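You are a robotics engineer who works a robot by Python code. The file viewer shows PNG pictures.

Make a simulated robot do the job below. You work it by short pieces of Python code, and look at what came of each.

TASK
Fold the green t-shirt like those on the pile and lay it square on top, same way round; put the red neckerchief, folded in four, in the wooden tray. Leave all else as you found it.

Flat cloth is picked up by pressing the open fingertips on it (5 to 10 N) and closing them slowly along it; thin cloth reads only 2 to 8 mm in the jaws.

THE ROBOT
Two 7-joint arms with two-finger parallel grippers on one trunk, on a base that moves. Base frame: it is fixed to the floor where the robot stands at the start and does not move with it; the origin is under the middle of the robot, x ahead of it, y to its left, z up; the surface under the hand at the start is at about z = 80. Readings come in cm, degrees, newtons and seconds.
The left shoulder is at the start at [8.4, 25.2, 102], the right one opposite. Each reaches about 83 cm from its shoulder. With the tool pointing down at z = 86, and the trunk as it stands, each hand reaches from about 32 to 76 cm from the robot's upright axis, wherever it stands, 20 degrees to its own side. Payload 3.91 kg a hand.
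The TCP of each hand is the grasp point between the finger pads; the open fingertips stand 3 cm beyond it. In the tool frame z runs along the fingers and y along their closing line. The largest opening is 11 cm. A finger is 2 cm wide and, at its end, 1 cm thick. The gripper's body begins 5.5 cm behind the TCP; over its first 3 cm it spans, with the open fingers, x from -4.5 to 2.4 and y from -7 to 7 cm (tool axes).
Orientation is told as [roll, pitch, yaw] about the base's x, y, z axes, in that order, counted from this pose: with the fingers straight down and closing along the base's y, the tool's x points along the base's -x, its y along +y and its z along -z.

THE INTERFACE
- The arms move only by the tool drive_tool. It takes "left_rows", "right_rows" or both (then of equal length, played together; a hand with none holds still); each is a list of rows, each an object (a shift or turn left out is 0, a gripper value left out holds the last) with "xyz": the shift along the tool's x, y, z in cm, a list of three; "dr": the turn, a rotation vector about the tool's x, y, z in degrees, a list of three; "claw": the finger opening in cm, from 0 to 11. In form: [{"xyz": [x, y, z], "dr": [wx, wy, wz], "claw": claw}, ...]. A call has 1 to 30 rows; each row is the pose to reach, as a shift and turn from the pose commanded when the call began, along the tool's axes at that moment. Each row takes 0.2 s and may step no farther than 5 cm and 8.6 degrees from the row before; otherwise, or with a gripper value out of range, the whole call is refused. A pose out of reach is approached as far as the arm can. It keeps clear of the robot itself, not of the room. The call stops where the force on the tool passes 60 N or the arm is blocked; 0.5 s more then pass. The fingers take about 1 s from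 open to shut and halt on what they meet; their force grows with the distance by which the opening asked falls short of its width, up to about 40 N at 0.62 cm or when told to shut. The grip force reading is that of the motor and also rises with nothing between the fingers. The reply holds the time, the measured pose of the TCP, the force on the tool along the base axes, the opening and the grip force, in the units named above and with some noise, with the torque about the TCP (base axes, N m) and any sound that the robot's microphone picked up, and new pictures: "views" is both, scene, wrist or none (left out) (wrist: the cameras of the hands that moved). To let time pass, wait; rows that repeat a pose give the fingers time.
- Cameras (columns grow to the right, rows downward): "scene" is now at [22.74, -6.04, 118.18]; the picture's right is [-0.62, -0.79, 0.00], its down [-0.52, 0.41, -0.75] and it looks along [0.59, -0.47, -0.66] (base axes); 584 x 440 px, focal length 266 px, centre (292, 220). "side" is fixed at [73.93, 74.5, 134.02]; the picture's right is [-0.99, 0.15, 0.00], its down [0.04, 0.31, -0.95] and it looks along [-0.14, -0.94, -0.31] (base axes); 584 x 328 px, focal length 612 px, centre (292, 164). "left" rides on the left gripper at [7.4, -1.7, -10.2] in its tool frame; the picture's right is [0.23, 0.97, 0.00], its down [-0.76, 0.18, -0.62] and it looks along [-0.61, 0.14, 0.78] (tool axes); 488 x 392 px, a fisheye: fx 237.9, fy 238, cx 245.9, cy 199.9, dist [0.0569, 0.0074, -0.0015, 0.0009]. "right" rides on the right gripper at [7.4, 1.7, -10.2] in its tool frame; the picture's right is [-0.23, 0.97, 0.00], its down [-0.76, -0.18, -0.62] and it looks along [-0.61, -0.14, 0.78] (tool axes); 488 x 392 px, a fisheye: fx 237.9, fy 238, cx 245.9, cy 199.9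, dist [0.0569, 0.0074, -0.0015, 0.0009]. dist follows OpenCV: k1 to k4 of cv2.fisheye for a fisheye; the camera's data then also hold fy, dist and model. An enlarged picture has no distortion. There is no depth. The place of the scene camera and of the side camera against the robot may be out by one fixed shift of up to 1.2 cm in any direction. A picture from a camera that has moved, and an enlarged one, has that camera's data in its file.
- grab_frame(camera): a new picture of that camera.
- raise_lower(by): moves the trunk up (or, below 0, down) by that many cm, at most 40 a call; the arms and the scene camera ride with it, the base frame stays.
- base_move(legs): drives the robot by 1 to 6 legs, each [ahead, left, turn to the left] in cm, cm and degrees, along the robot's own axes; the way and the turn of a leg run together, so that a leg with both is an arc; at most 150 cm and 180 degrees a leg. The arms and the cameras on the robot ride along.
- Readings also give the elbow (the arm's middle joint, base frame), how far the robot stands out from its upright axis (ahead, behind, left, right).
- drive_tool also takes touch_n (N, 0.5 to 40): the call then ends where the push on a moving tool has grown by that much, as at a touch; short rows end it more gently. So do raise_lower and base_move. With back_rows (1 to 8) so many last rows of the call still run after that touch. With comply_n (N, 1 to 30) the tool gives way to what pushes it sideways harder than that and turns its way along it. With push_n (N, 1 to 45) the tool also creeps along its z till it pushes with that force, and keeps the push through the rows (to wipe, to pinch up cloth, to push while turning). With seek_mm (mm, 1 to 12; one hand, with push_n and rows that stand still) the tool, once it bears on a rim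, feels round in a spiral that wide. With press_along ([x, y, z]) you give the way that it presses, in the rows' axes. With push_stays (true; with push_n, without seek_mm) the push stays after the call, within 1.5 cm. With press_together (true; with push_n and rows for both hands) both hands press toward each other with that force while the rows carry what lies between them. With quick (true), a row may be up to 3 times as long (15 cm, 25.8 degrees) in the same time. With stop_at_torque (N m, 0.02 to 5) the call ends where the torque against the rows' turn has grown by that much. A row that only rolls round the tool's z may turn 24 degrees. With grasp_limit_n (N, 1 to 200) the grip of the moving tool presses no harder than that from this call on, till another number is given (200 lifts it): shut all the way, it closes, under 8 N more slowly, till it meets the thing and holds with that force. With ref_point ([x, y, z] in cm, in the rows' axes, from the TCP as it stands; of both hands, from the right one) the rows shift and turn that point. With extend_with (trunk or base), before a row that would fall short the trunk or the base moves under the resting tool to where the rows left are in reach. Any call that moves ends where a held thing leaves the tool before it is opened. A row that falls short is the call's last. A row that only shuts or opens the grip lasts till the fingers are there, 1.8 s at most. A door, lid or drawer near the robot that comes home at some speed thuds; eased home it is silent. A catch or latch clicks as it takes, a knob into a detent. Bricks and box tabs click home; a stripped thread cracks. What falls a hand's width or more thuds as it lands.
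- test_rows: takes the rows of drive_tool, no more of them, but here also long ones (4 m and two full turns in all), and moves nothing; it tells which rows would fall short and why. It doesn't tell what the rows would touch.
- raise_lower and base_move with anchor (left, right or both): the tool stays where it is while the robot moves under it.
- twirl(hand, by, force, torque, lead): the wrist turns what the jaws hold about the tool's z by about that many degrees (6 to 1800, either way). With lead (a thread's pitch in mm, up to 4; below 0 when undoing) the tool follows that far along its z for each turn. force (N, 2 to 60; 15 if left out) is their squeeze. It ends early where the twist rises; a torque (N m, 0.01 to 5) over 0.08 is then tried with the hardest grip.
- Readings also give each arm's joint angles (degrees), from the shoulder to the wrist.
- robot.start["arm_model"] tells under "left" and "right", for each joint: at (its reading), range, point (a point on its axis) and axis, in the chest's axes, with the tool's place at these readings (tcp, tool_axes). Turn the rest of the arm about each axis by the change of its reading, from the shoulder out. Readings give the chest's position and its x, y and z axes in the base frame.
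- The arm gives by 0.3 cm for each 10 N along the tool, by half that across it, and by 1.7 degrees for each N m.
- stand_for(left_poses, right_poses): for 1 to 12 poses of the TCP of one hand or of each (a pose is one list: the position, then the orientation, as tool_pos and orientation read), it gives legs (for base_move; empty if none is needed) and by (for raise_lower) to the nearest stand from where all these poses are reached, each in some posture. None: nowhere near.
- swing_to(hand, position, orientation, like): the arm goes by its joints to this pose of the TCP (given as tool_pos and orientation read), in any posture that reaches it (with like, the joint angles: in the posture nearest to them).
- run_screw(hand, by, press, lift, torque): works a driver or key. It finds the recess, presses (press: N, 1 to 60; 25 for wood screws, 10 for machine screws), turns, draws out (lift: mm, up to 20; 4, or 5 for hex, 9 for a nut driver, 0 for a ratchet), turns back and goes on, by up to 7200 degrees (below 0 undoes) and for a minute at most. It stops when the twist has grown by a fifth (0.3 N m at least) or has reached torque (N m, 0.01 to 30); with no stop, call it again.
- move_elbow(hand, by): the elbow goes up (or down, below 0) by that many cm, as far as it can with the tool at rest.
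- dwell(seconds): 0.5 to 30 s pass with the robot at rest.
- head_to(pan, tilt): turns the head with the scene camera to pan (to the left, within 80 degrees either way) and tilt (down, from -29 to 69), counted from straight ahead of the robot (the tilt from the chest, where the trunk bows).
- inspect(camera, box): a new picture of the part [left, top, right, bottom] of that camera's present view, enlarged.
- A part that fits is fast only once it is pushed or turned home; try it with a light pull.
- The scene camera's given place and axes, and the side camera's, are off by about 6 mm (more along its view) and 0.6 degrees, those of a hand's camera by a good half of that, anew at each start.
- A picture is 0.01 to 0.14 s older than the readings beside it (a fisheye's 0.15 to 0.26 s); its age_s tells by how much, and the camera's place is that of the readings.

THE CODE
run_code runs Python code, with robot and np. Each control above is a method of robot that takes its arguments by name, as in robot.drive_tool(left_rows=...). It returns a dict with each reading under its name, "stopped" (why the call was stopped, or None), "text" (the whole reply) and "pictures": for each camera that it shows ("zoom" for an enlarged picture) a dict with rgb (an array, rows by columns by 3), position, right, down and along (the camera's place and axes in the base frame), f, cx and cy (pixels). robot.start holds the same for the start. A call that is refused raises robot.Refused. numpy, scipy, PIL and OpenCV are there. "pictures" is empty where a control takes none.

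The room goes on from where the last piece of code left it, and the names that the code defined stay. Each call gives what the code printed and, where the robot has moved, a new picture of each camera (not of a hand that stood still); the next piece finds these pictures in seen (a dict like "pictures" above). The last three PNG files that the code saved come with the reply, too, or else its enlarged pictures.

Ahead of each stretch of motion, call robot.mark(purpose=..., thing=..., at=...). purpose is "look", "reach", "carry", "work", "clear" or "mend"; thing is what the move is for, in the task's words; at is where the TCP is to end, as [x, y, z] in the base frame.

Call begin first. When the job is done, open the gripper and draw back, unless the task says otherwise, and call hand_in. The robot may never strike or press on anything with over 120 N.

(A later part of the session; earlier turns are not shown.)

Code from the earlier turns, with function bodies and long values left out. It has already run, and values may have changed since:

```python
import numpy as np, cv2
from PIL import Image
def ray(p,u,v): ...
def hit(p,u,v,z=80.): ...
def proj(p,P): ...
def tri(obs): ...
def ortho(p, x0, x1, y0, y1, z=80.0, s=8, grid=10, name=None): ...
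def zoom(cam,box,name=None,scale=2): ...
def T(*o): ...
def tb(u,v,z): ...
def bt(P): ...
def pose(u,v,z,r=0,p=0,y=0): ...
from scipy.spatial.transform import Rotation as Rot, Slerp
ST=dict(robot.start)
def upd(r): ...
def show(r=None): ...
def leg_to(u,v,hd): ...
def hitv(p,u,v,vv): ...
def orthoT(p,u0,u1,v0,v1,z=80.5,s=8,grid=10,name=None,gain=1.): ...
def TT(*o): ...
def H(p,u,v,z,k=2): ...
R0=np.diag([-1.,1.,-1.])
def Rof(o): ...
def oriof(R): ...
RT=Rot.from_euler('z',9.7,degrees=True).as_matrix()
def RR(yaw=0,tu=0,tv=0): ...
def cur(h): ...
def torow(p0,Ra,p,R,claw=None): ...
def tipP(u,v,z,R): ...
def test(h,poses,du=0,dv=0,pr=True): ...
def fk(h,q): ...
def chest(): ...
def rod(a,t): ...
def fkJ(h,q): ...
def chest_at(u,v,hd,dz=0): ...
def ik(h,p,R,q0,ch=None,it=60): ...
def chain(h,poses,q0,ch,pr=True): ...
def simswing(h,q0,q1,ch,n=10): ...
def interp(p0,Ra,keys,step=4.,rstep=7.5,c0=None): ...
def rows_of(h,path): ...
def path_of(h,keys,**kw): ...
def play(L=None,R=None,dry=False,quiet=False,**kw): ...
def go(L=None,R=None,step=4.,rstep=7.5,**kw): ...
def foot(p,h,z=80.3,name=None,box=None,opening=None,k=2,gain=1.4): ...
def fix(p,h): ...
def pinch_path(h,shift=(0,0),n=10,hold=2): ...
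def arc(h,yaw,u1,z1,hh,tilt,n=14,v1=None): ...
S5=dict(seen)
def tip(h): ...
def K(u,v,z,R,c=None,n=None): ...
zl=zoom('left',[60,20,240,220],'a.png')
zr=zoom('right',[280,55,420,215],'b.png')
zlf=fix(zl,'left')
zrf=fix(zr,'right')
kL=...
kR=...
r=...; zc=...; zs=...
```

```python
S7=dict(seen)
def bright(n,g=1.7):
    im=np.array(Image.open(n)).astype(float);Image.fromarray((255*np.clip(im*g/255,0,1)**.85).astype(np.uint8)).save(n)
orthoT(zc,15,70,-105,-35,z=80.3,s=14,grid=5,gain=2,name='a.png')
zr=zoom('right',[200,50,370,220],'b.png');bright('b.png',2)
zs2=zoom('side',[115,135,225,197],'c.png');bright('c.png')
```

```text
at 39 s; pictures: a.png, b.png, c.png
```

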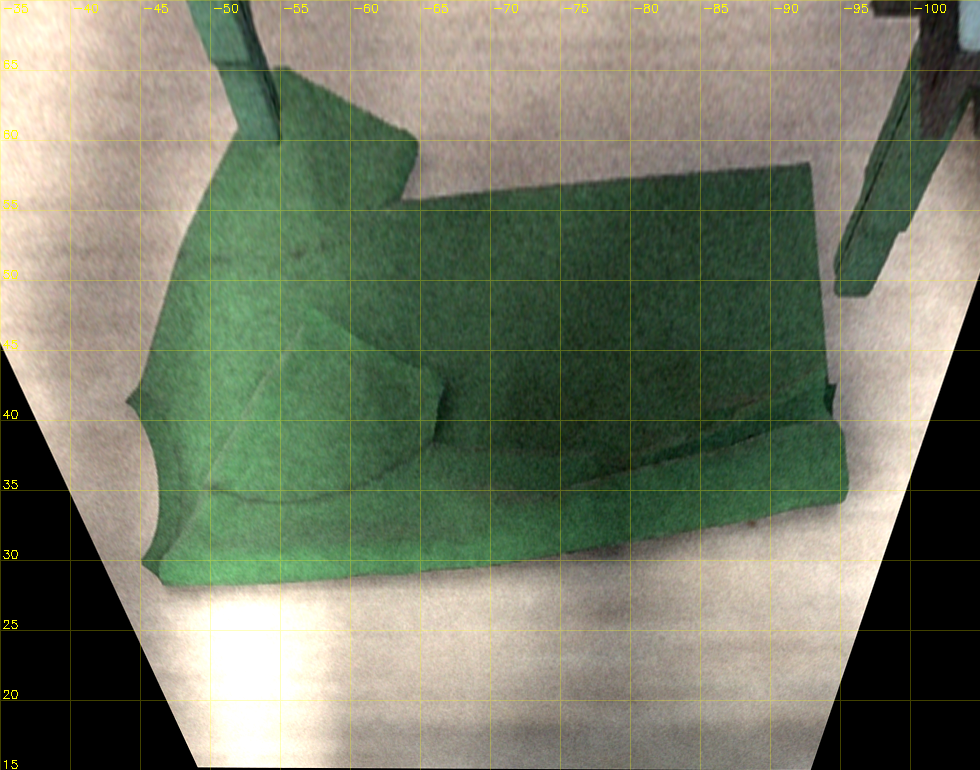

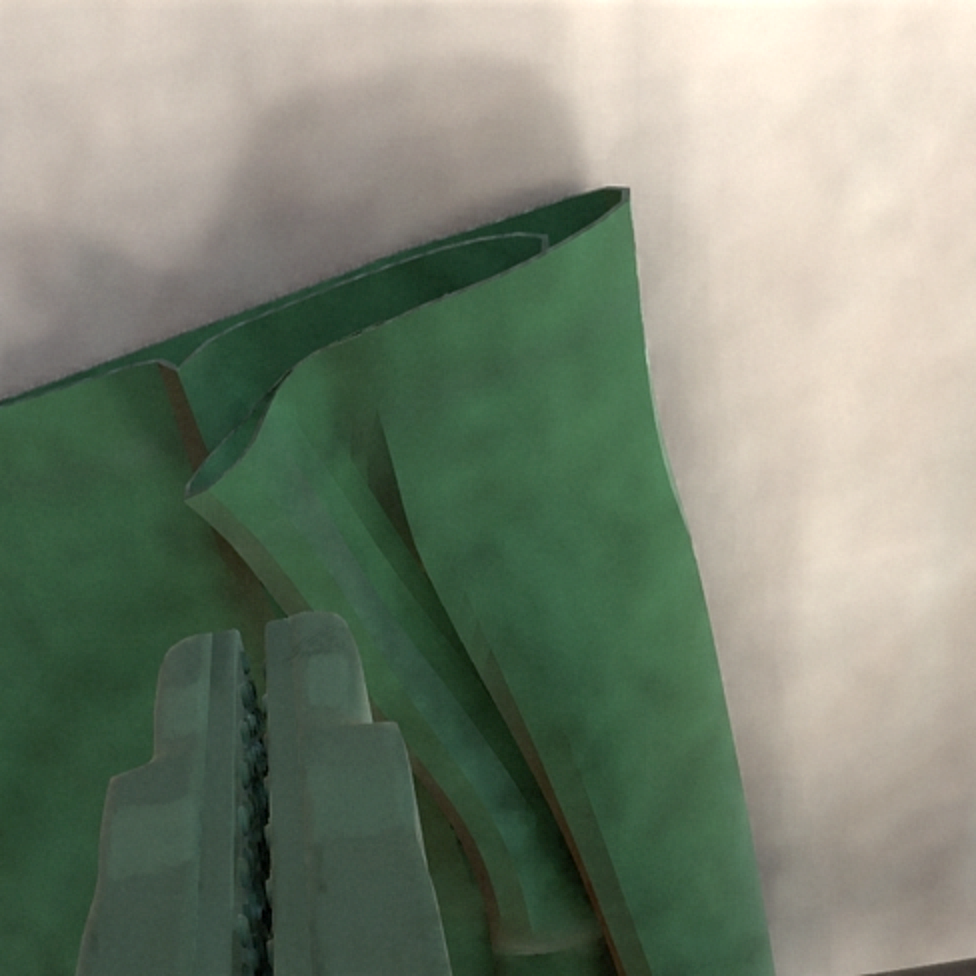

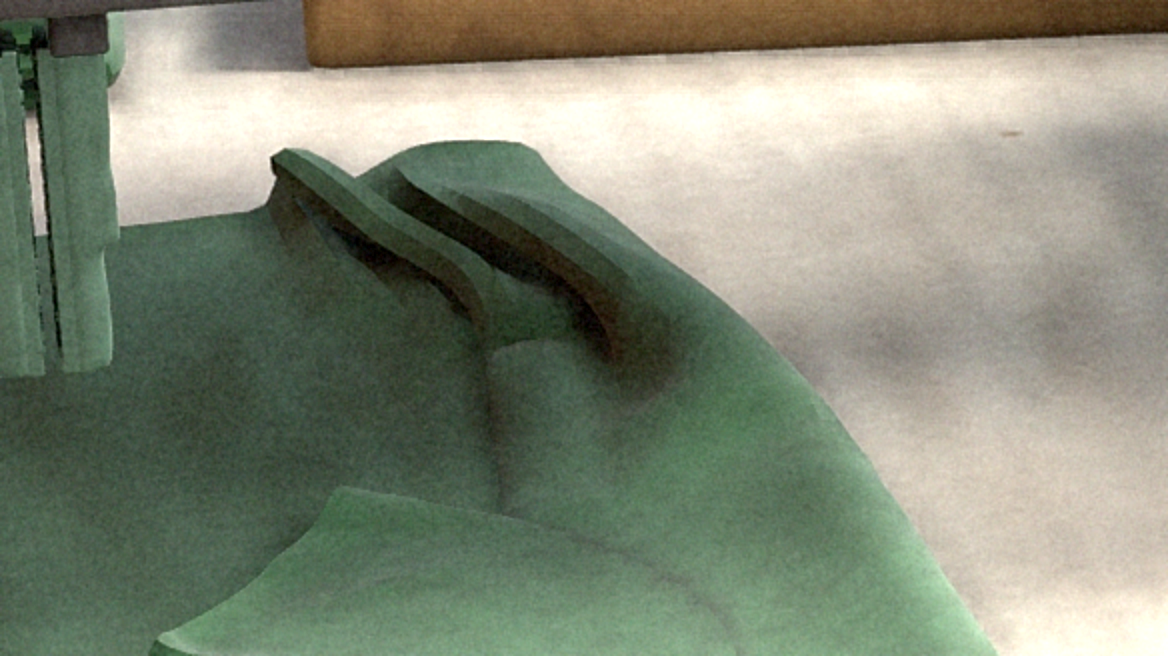

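```python
zh=zoom('side',[290,100,430,260],'a.png')
print(bt(tri([(S5['right'],388,95),(S5['side'],337,159)])[0]),bt(tri([(S5['right'],420,103),(S5['side'],324,139)])[0]))
for q in[(323,143),(333,160),(342,210)]: print(hitv(S5['side'],*q,-74.4))
# shirt outline now, by the wrist cameras
a=orthoT(fix(S7['left'],'left'),20,70,-72,-38,z=80.3,s=14,grid=5,gain=1.3);b=orthoT(fix(S7['right'],'right'),20,70,-105,-72,z=80.3,s=14,grid=5,gain=1.8)
Image.fromarray(np.hstack([a,b])).save('b.png')
```

```text
[-18.58305592 -83.86383903  76.53975422] [-14.55436237 -84.40087932  83.74690435]
[-10.4 -74.4  85.6]
[-13.6 -74.4  80.2]
[-16.9 -74.4  64.1]
at 39 s; pictures: a.png, b.png
```

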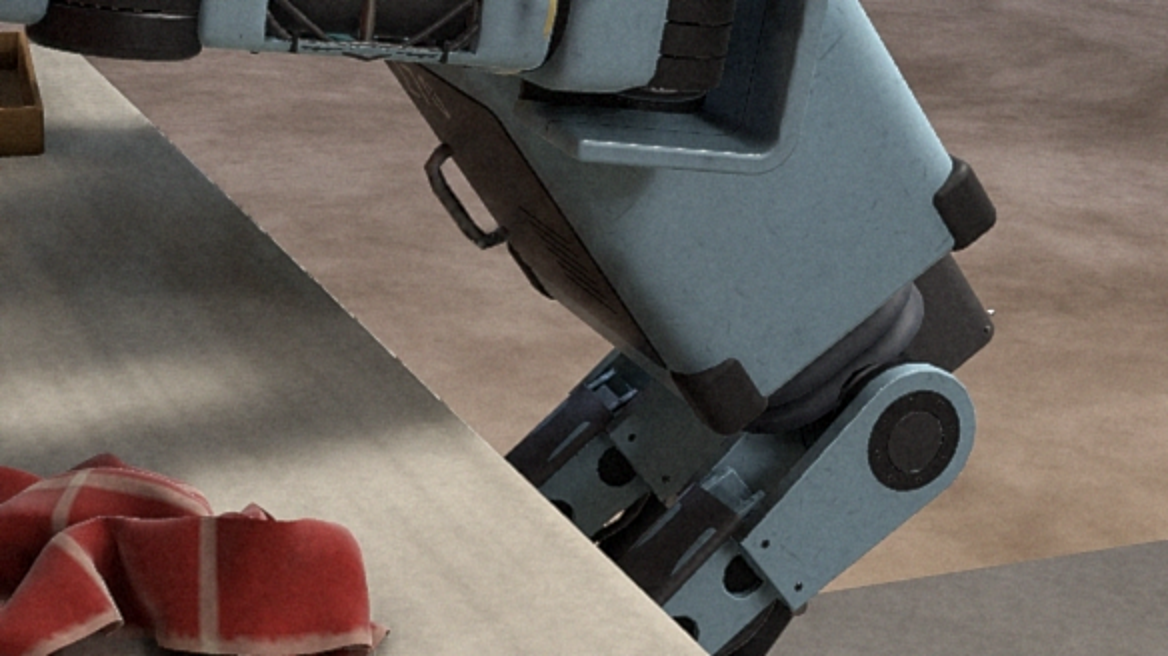

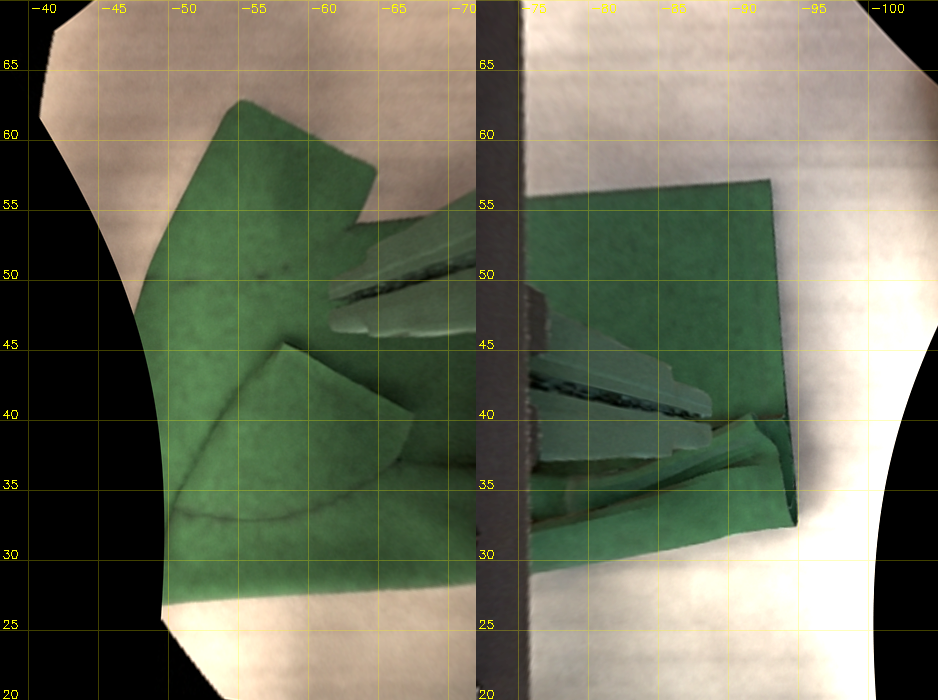

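```python
robot.mark(purpose='reach',thing='green t-shirt (far side)',at=tb(56.5,-58.6,91).tolist())
r=upd(robot.base_move(legs=[leg_to(-12.5,-74.4,9.7)]));show()
def segd(a,b,c,d):
    s=np.linspace(0,1,21)[:,None];P=a+(b-a)*s;Q=c+(d-c)*s
    return np.linalg.norm(P[:,None]-Q[None],axis=2).min()
def armgap(pl,pr,ql=None,qr=None,ch=None):
    ql,el,A=ik('left',*pl[:2],ST['left_joint angles'] if ql is None else ql,ch);qr,er,B=ik('right',*pr[:2],ST['right_joint angles'] if qr is None else qr,ch)
    print('err %.1f %.1f'%(el,er),ql.round(0),qr.round(0),'fore-fore %.1f foreL-handR %.1f handL-foreR %.1f hand-hand %.1f'%(segd(A[3],A[5],B[3],B[5]),segd(A[3],A[5],B[5],pr[0]),segd(A[5],pl[0],B[3],B[5]),segd(A[5],pl[0],B[5],pr[0])))
    return ql,qr
armgap(K(50.5,-86,80.2,RR(-90,0,-28)),K(35,-87.5,80.6,RR(12,15)))
armgap(K(50.5,-86,80.2,RR(-90,0,-28)),K(29.5,-88,80.6,RR(4,15)))
armgap(K(53,-56,80.2,RR(-90)),K(32.2,-58.5,80.6,RR(5,15)))
armgap(K(53,-56,80.2,RR(-90)),K(27.2,-59,80.6,RR(5,15)));
```

```text
t 40.5 stopped None
left uvz [ 56.67 -58.28  90.93] ori [0.3, 0.1, -79.6] F [0.4, 0.4, 0.2] open 0.28 grip 0.1 q [133.9, 11.9, -95.6, 42.3, 98.6, -94.0, -59.0]
right uvz [ 48.92 -91.24  90.89] ori [-0.1, -0.3, 100.2] F [0.0, -0.1, -0.1] open 0.2 grip 0.1 q [138.7, 26.7, -99.7, 75.6, 103.1, -89.7, -42.8]
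base uv [-12.6 -74.6] 9.5 chest [45.13, -90.36, 103.24] bow 34.1
err 0.0 0.0 [118.  -2. -81.  49.  97. -71. -42.] [131.  38. -98. 123.  77. -83.  75.] fore-fore 23.5 foreL-handR 22.6 handL-foreR 24.1 hand-hand 16.5
err 0.0 0.0 [118.  -2. -81.  49.  97. -71. -42.] [133.  39. -99. 135.  77. -84.  92.] fore-fore 27.8 foreL-handR 26.7 handL-foreR 29.3 hand-hand 22.1
err 0.0 0.0 [129.  24. -99.  64.  97. -86. -50.] [128. -13. -94.  85.  79. -88.  93.] fore-fore 17.0 foreL-handR 17.0 handL-foreR 26.6 hand-hand 21.7
err 0.0 0.0 [129.  24. -99.  64.  97. -86. -50.] [130. -13. -94.  94.  80. -89. 103.] fore-fore 20.2 foreL-handR 20.2 handL-foreR 31.5 hand-hand 26.7
at 40 s; pictures: scene, right, left, side
```

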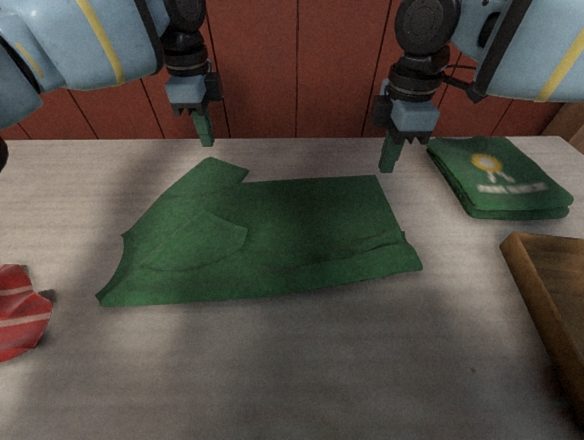

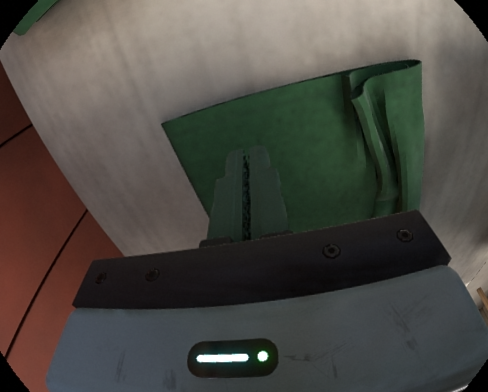

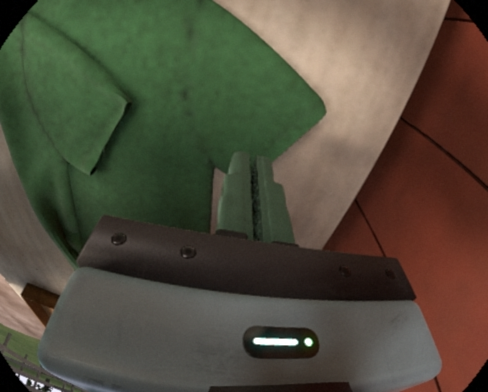

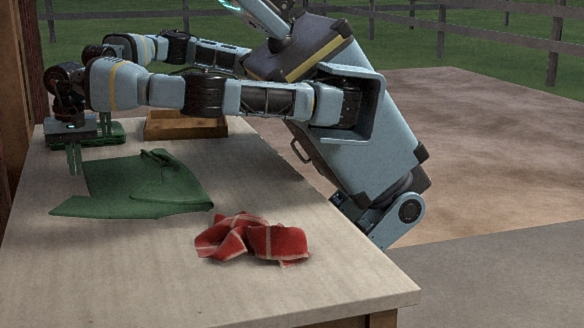

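```python
def RY(yaw=0,t=0,roll=0):
    return RT@Rot.from_euler('z',yaw,degrees=True).as_matrix()@Rot.from_euler('y',-t,degrees=True).as_matrix()@Rot.from_euler('x',roll,degrees=True).as_matrix()@R0
RLp=RR(-90,0,-28)
kL=[K(54,-70,87,RR(-90,0,-14),4,7),K(51.5,-86,83,RLp,4,6),K(51.5,-86.6,81.2,RLp,4,2)]
kR=[K(37,-88.5,87,RY(40,8),7,8),K(34.9,-87.5,84,RY(12,15),7,5),K(34.9,-87.5,83.2,RY(12,15),7,2)]
r=go(kL,kR,dry=True)
if 'every row' in r['text']:
    robot.mark(purpose='mend',thing='green t-shirt (pin the body, draw the near flap back out)',at=kR[-1][0].tolist())
    r=go(kL,kR,quiet=True)
    p,R=cur('left');r=play(L=[(p,R,None)]*6,push_n=9,push_stays=True)
    zr=zoom('right',[130,60,360,250],'b.png');foot(fix(zr,'right'),'right',z=81,name='b.png',gain=2)
```

```text
15 rows: every row is in reach
TEXT ["left joints allow a turn about the tool's z of: [120.0, -220.0]", "right joints allow a turn about the tool's z of: [100.0, -240.0]"]
t 45.1 stopped None
left uvz [ 51.53 -85.67  83.2 ] ori [0.3, -28.0, -80.6] F [0.5, 2.8, 10.0] open 3.98 grip 0.0 q [120.9, -6.7, -86.3, 40.6, 104.2, -69.6, -46.5]
right uvz [ 34.11 -87.6   86.15] ori [0.0, -15.2, 21.8] F [-0.1, -0.1, 0.1] open 7.0 grip 0.0 q [143.0, 38.5, -106.2, 124.1, 84.7, -73.7, 74.0]
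base uv [-12.6 -74.6] 9.6 chest [45.05, -90.34, 103.3] bow 34.0
TEXT ["left joints allow a turn about the tool's z of: [120.0, -220.0]"]
at 45 s; pictures: scene, right, left, side, b.png
```

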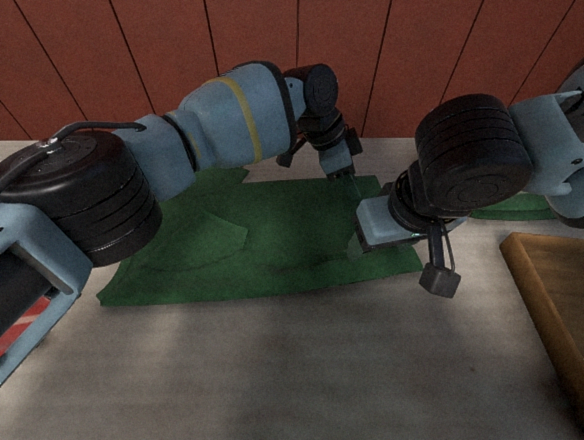

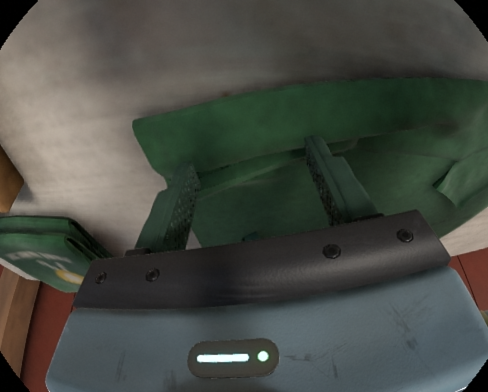

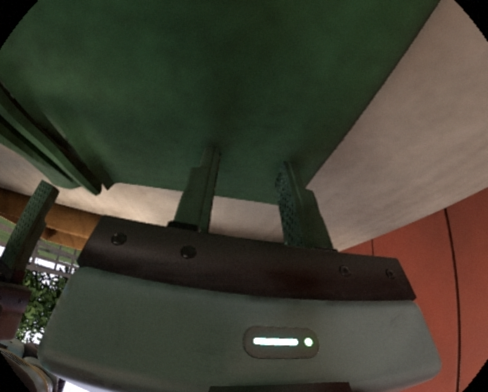

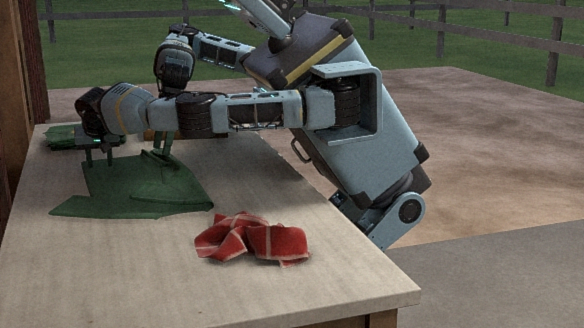

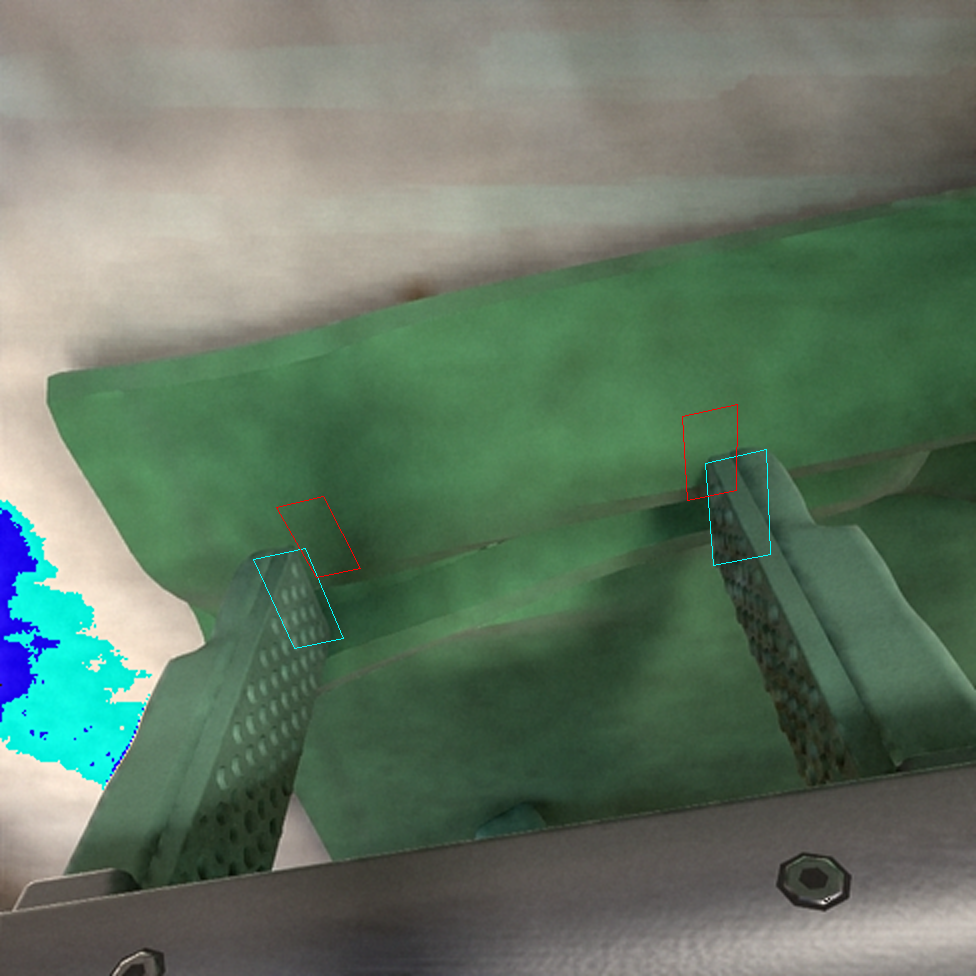

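```python
def foot(p,h,z=80.3,name=None,box=None,opening=None,k=2,gain=1.4):
    P,R=cur(h);o=ST[h+'_opening'] if opening is None else opening
    im=cv2.resize(np.clip(p['rgb']*float(gain),0,255).astype(np.uint8),None,fx=k,fy=k,interpolation=cv2.INTER_CUBIC)
    for s in(1,-1):
        q=np.array([P+R@np.array([x,s*y,3]) for x,y in[(-1,o/2),(1,o/2),(1,o/2+1),(-1,o/2+1)]])
        cv2.polylines(im,[np.round(proj(p,q)*k).astype(np.int32)],True,(0,255,255),1)
        q=q+R[:,2]*((z-q[:,2:3])/R[2,2])
        cv2.polylines(im,[np.round(proj(p,q)*k).astype(np.int32)],True,(255,0,0),1)
    if name: Image.fromarray(im).save(name)
    return im
kR=[K(35.0,-87.5,81.6,RY(12,15),None,2),K(35.0,-87.5,81.6,RY(12,15),None,5),K(31.0,-88.0,81.6,RY(7,15),None,8)]
robot.mark(purpose='mend',thing='green t-shirt (draw the near flap back out at the hem)',at=tb(30.3,-88,83.7).tolist())
r=go(None,kR,push_n=3)
print(tip('right'))
zs2=zoom('side',[115,135,225,197],'c.png');bright('c.png')
g=robot.grab_frame(camera='left')['pictures']['left'];zl=zoom('left',[0,70,200,270],'a.png');bright('a.png')
```

```text
t 48.8 stopped None
left uvz [ 51.51 -85.7   83.2 ] ori [0.3, -28.0, -80.6] F [0.5, 2.2, 9.1] open 3.98 grip 0.5 q [120.9, -6.7, -86.3, 40.6, 104.2, -69.6, -46.5]
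right uvz [ 30.53 -88.08  83.76] ori [0.1, -15.2, 16.6] F [1.7, -0.3, 4.6] open 6.97 grip 0.1 q [140.5, 39.4, -107.2, 131.5, 79.2, -75.2, 86.6]
base uv [-12.6 -74.6] 9.5 chest [45.04, -90.36, 103.3] bow 34.0
TEXT ["right joints allow a turn about the tool's z of: [90.0, -260.0]"]
[ 31.30568482 -87.98279352  80.86495493]
at 49 s; pictures: scene, right, side, c.png, a.png
```

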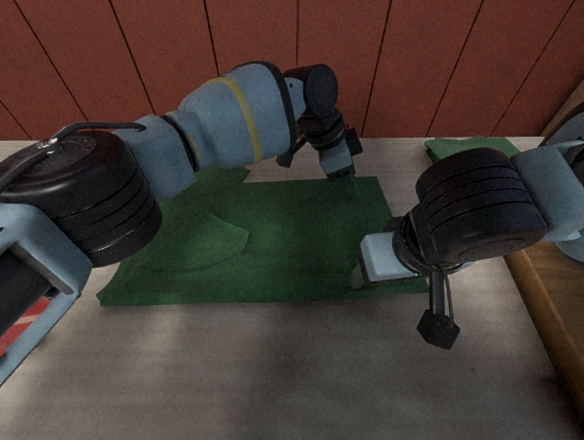

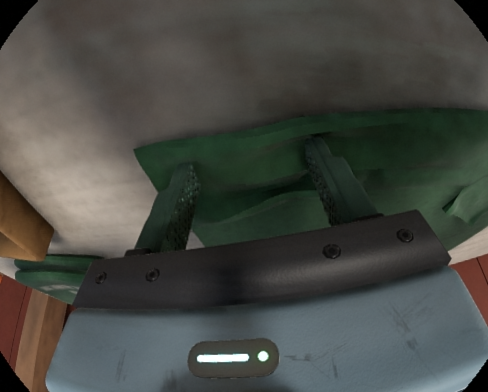

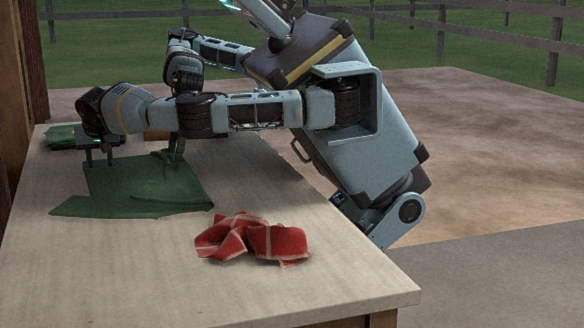

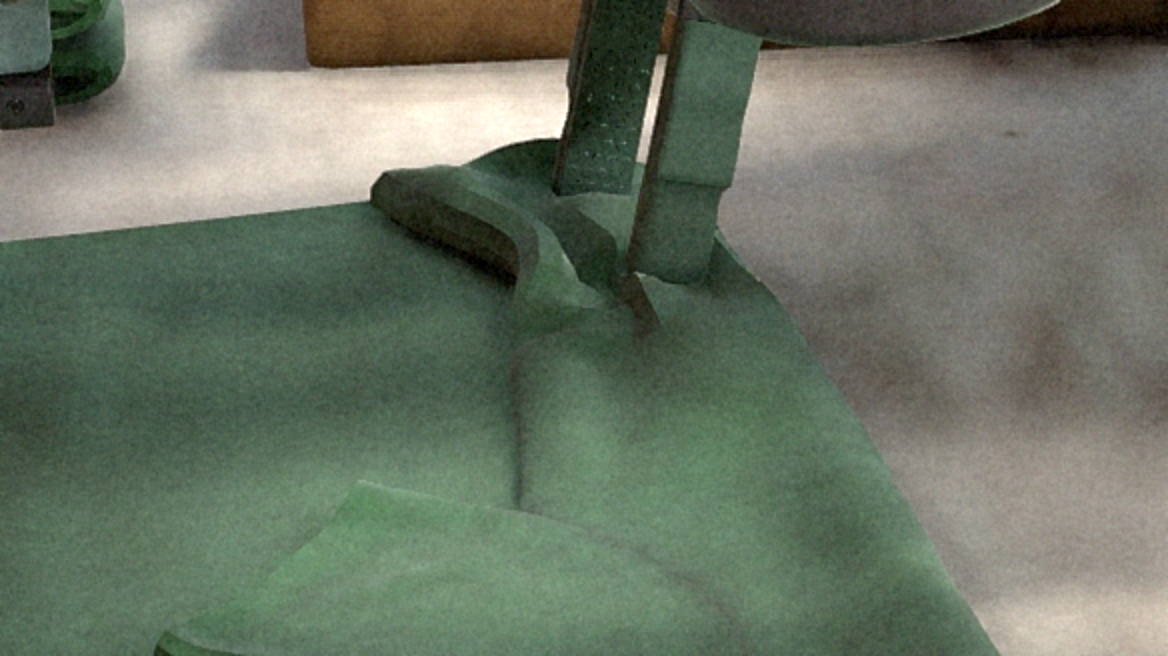

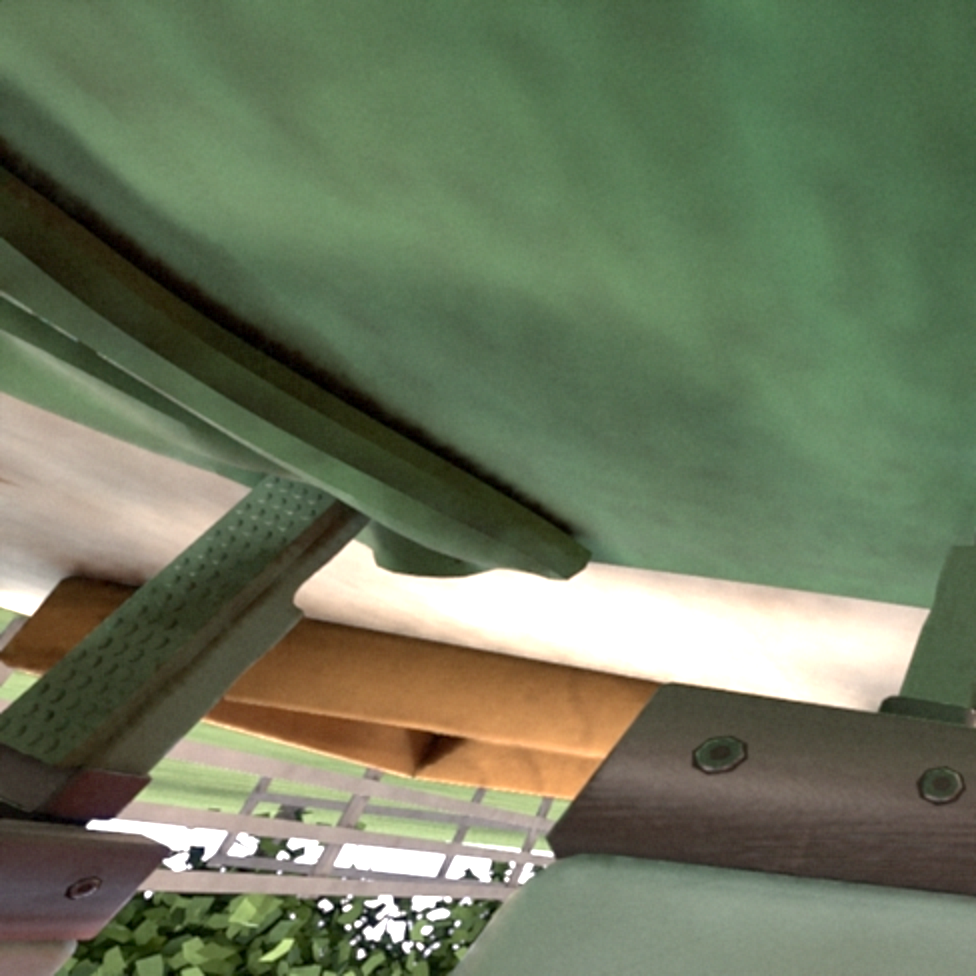

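```python
S8=dict(seen)
a=orthoT(fix(S8['right'],'right'),20,50,-105,-40,z=80.8,s=14,grid=5,gain=2);b=orthoT(S8['scene'],20,62,-105,-40,z=80.6,s=14,grid=5,gain=2)
Image.fromarray(np.vstack([a,b])).save('a.png')
```

```text
at 49 s; pictures: a.png
```

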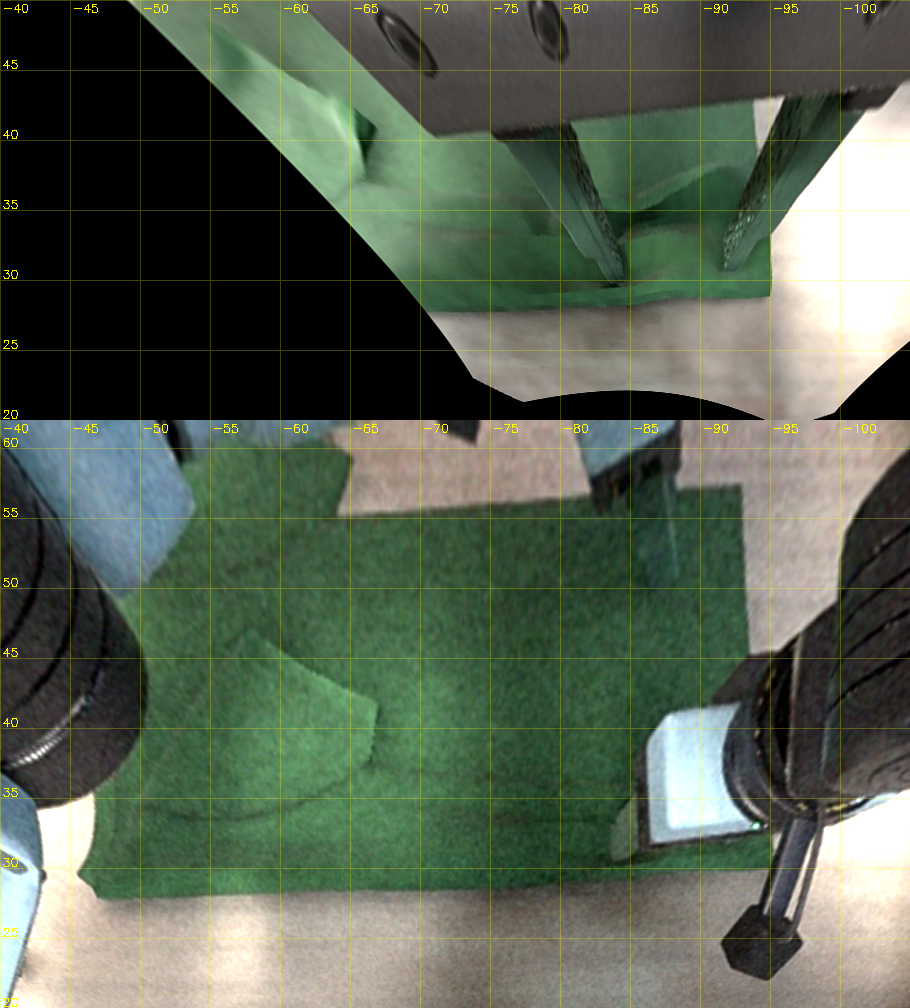

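```python
t=tip('right')
r=go(None,[K(t[0]-1.4,t[1]-.15,t[2],RY(6,15),None,4)],push_n=3,quiet=True)
t=tip('right');tl=tip('left');print(t,tl)
kL=[K(tl[0],tl[1]+.8,83.5,RLp,4,2),K(53,-68,85,RR(-90,0,-10),4,5),K(53.5,-57,83,RR(-90),4,4),K(53.5,-57,81,RR(-90),4,2)]
kR=[K(t[0],t[1],85,RY(6,15),7,2),K(31,-72,86,RY(5,15),9,5),K(31.6,-59,84.5,RY(5,15),9,4),K(31.8,-58.3,82.6,RY(5,15),9,2)]
r=go(kL,kR,dry=True)
if 'every row' in r['text']:
    robot.mark(purpose='mend',thing='green t-shirt (pin the body, draw the near flap back out at the sleeve)',at=kR[-1][0].tolist())
    r=go(kL,kR,quiet=True)
    p,R=cur('left');r=play(L=[(p,R,None)]*6,push_n=9,push_stays=True)
    zr=zoom('right',[110,50,380,260],'b.png');foot(fix(zr,'right'),'right',z=80.6,name='b.png',gain=1.7)
    zs2=zoom('side',[95,135,235,225],'c.png');bright('c.png')
```

```text
TEXT ["right joints allow a turn about the tool's z of: [80.0, -260.0]"]
[ 30.02869054 -88.11029739  80.84224018] [ 51.53427569 -87.11534351  80.55119353]
13 rows: every row is in reach
TEXT ["left joints allow a turn about the tool's z of: [120.0, -220.0]", "right joints allow a turn about the tool's z of: [80.0, 0.0]"]
t 55.4 stopped None
left uvz [ 53.4  -57.1   83.13] ori [-0.1, -0.3, -80.1] F [-0.9, 0.5, 9.2] open 3.98 grip 0.0 q [127.7, 21.6, -96.8, 61.2, 95.6, -86.4, -50.5]
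right uvz [ 30.83 -58.36  85.07] ori [-0.4, -14.8, 14.7] F [-0.1, -0.3, 0.3] open 8.99 grip 0.0 q [128.7, -12.9, -91.7, 85.5, 79.5, -89.0, 93.7]
base uv [-12.6 -74.6] 9.5 chest [45.03, -90.41, 103.38] bow 33.9
TEXT ["left joints allow a turn about the tool's z of: [120.0, -220.0]"]
at 56 s; pictures: scene, right, left, side, b.png, c.png
```

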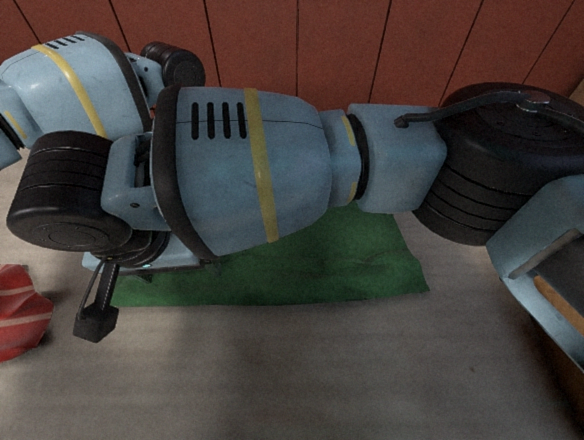

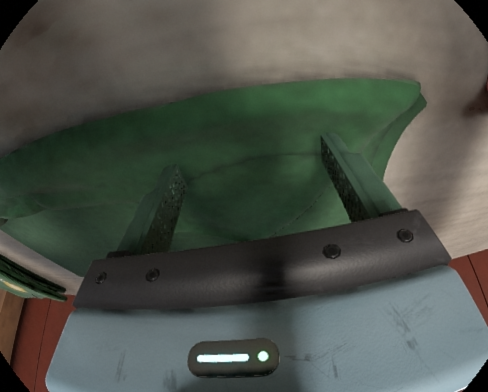

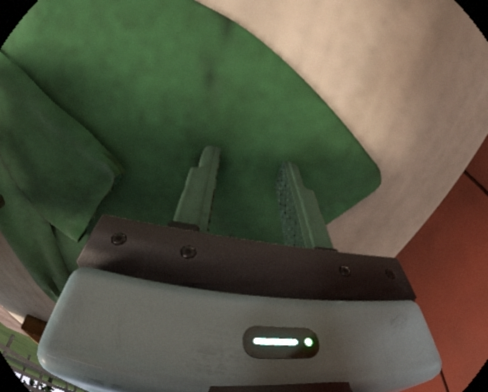

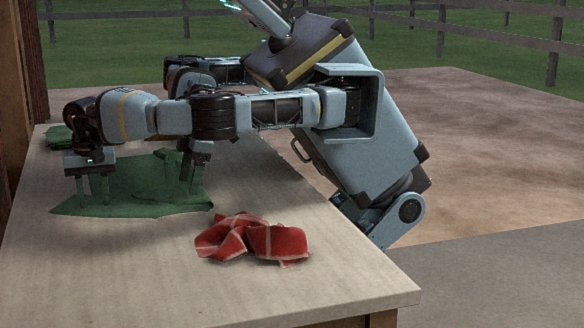

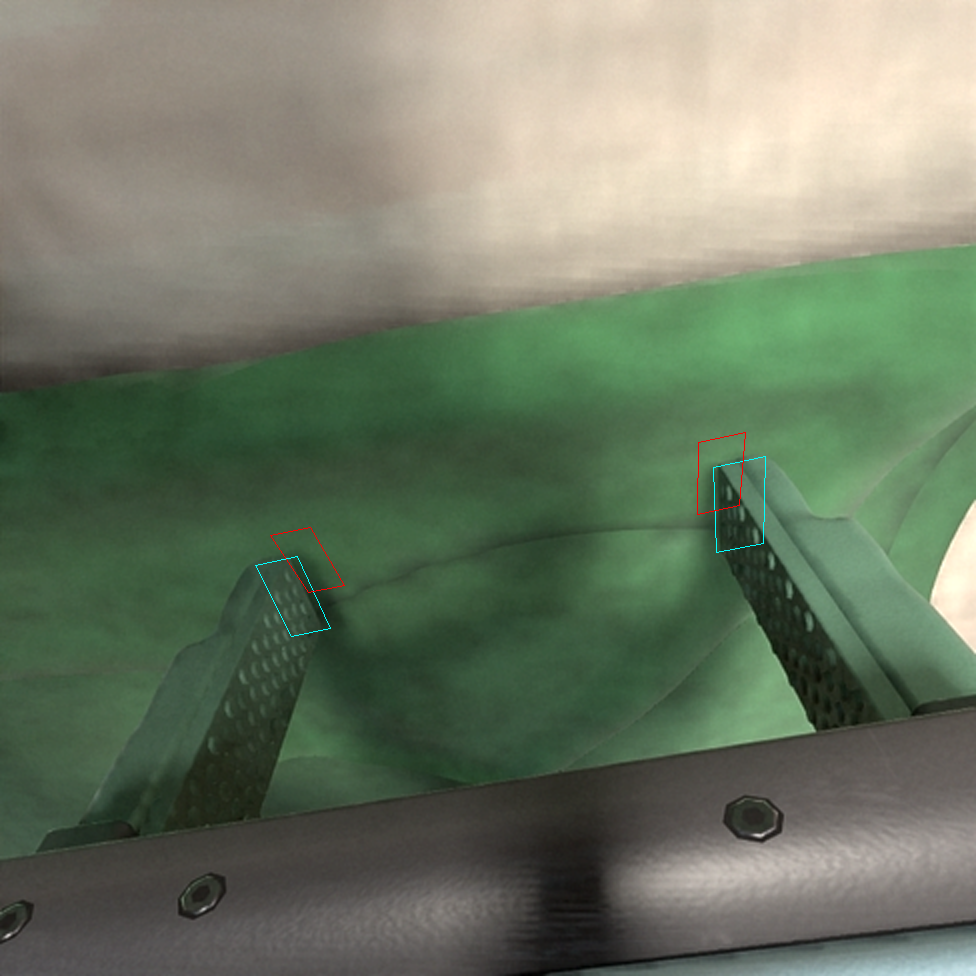

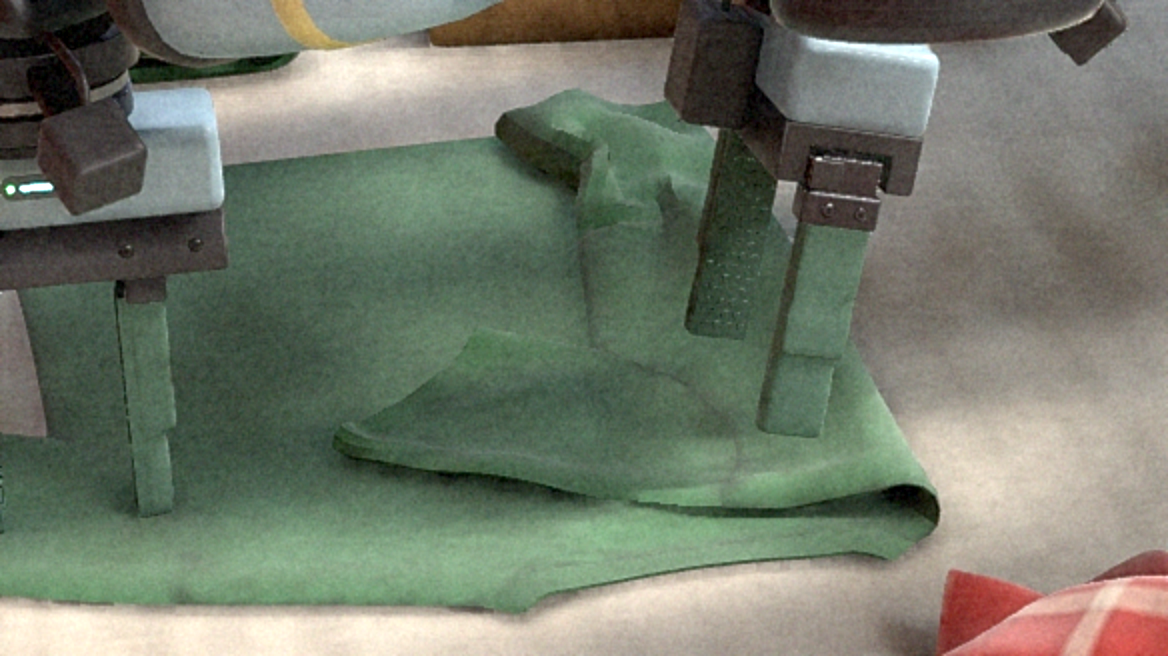

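```python
kR=[K(31.7,-58.3,81.3,RY(5,15),None,2),K(31.7,-58.3,81.3,RY(5,15),None,4),K(28.0,-58.6,81.3,RY(8,15),None,8)]
robot.mark(purpose='mend',thing='green t-shirt (draw the near flap back out at the sleeve)',at=tb(27.3,-58.6,83.6).tolist())
r=go(None,kR,push_n=3)
print(tip('right'))
zs2=zoom('side',[95,135,235,225],'c.png');bright('c.png')
S9=dict(r['pictures'])
gr=robot.grab_frame(camera='right')['pictures']['right'];gs=robot.grab_frame(camera='scene')['pictures']['scene']
a=orthoT(fix(gr,'right'),20,50,-105,-40,z=80.8,s=14,grid=5,gain=1.6);b=orthoT(gs,20,62,-105,-40,z=80.6,s=14,grid=5,gain=2)
Image.fromarray(np.vstack([a,b])).save('a.png')
```

```text
t 59.3 stopped None
left uvz [ 53.39 -57.11  83.14] ori [-0.1, -0.3, -80.0] F [-1.7, 0.5, 9.2] open 3.98 grip 0.7 q [127.7, 21.6, -96.8, 61.2, 95.6, -86.5, -50.5]
right uvz [ 27.59 -58.78  83.73] ori [0.3, -15.2, 17.6] F [4.3, 0.9, 6.4] open 8.99 grip 0.1 q [127.0, -12.0, -92.3, 93.1, 77.2, -88.7, 97.5]
base uv [-12.6 -74.6] 9.5 chest [45.04, -90.42, 103.38] bow 33.9
TEXT ["right joints allow a turn about the tool's z of: [80.0, -70.0]"]
[ 28.36773261 -58.6554271   80.8349902 ]
at 59 s; pictures: scene, right, side, c.png, a.png
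```

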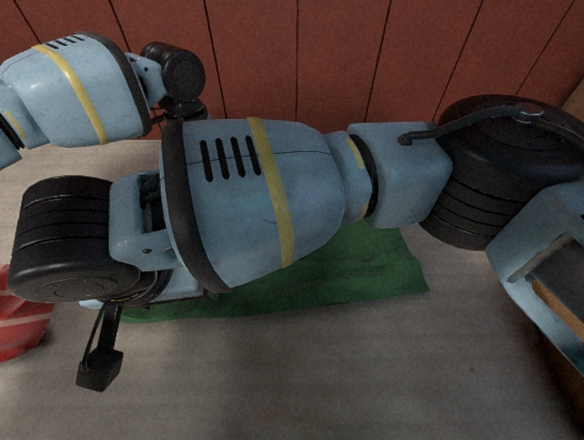

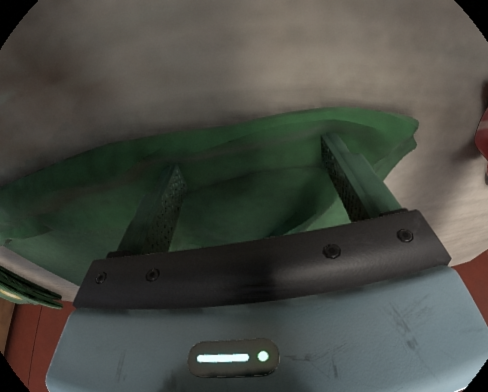

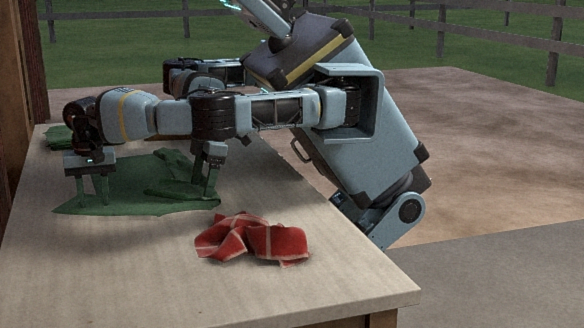

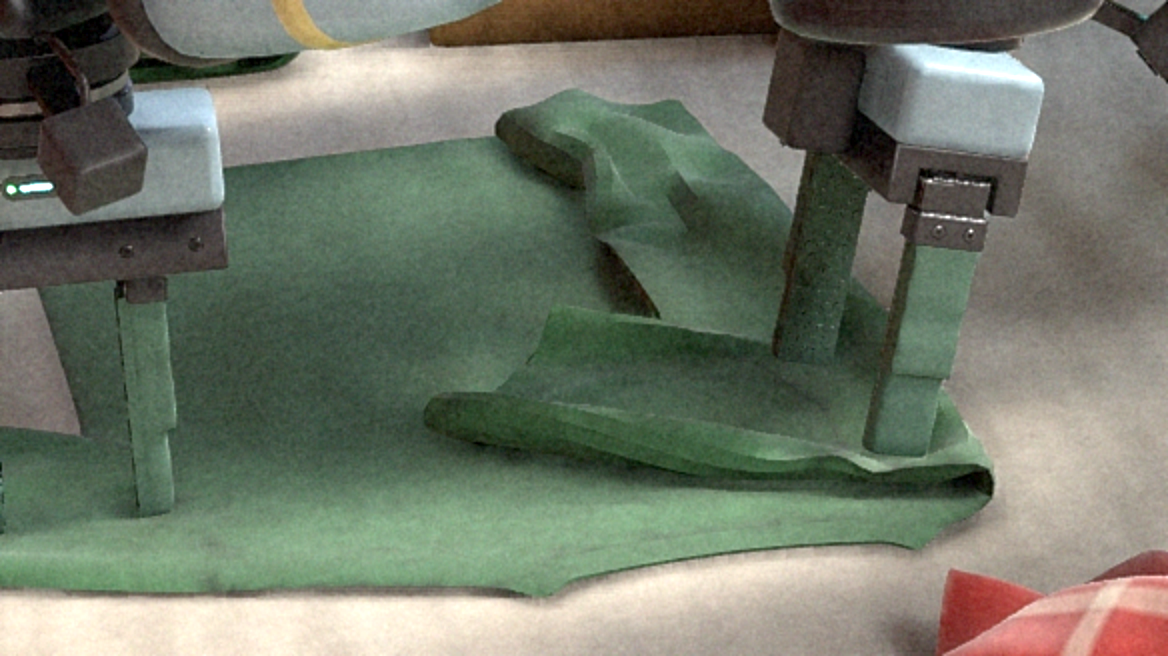

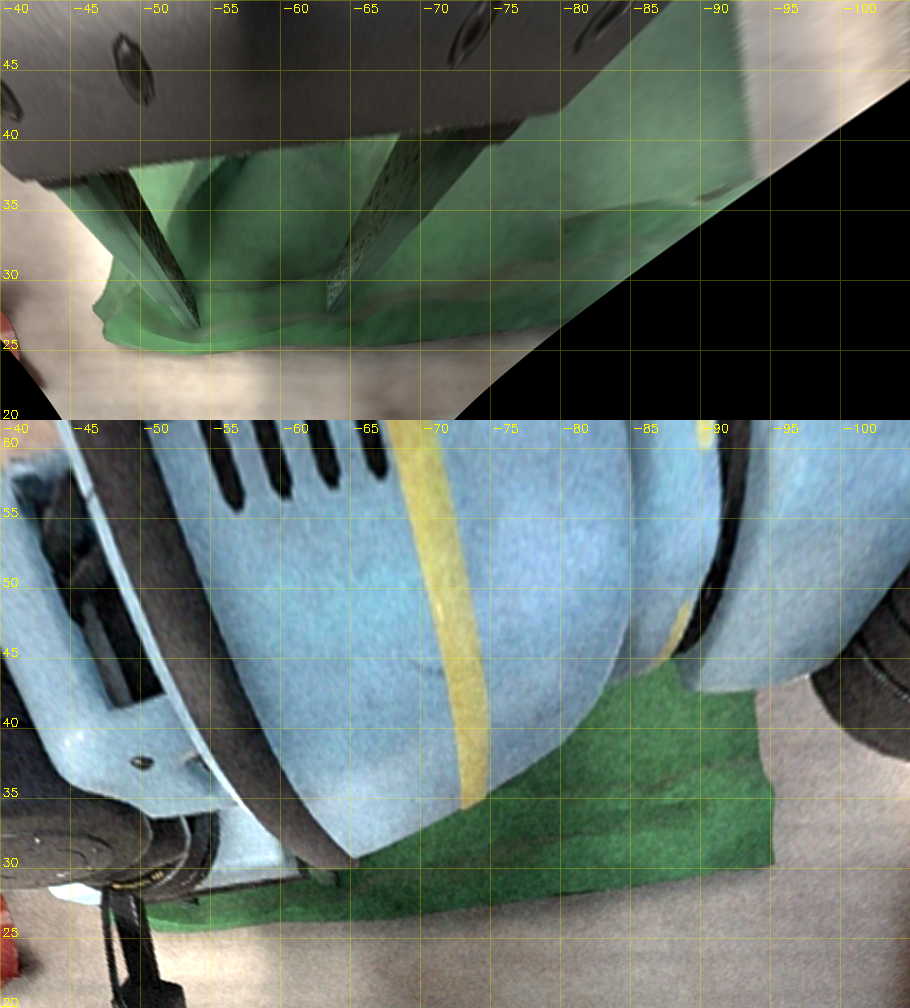

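```python
t=tip('right');tl=tip('left')
kL=[K(tl[0],tl[1],83.5,RR(-90),4,2),K(56,-58,88,RR(-90),3,13)]
kR=[K(t[0],t[1],85,RY(8,15),9,2),K(36,-76,89,RY(45,8),5,6),K(52,-90,88,RY(90,0),3,7)]
r=go(kL,kR,dry=True)
if 'every row' in r['text']:
    robot.mark(purpose='reach',thing='green t-shirt (far sleeve and hem corner)',at=kR[-1][0].tolist())
    r=go(kL,kR)
    zc=zoom('scene',[85,140,455,345],'b.png');bright('b.png')
    orthoT(zc,15,70,-105,-35,z=80.4,s=14,grid=5,gain=1.8,name='a.png')
    zs2=zoom('side',[45,135,235,230],'c.png');bright('c.png')
```

```text
15 rows: every row is in reach
t 62.8 stopped None
left uvz [ 56.02 -58.06  90.5 ] ori [-0.2, 0.1, -80.4] F [0.0, 0.0, 0.0] open 3.08 grip 0.0 q [133.1, 13.8, -93.4, 45.7, 96.9, -95.0, -58.0]
right uvz [ 52.   -89.9   90.77] ori [0.2, 0.4, 100.0] F [0.1, 0.2, -0.2] open 3.02 grip 0.2 q [129.2, 20.1, -83.4, 63.2, 90.0, -99.7, -46.9]
base uv [-12.6 -74.6] 9.5 chest [45.14, -90.37, 103.1] bow 34.1
TEXT ["left joints allow a turn about the tool's z of: [110.0, -230.0]", "right joints allow a turn about the tool's z of: [220.0, -120.0]"]
at 63 s; pictures: scene, right, left, side, b.png, a.png, c.png
```

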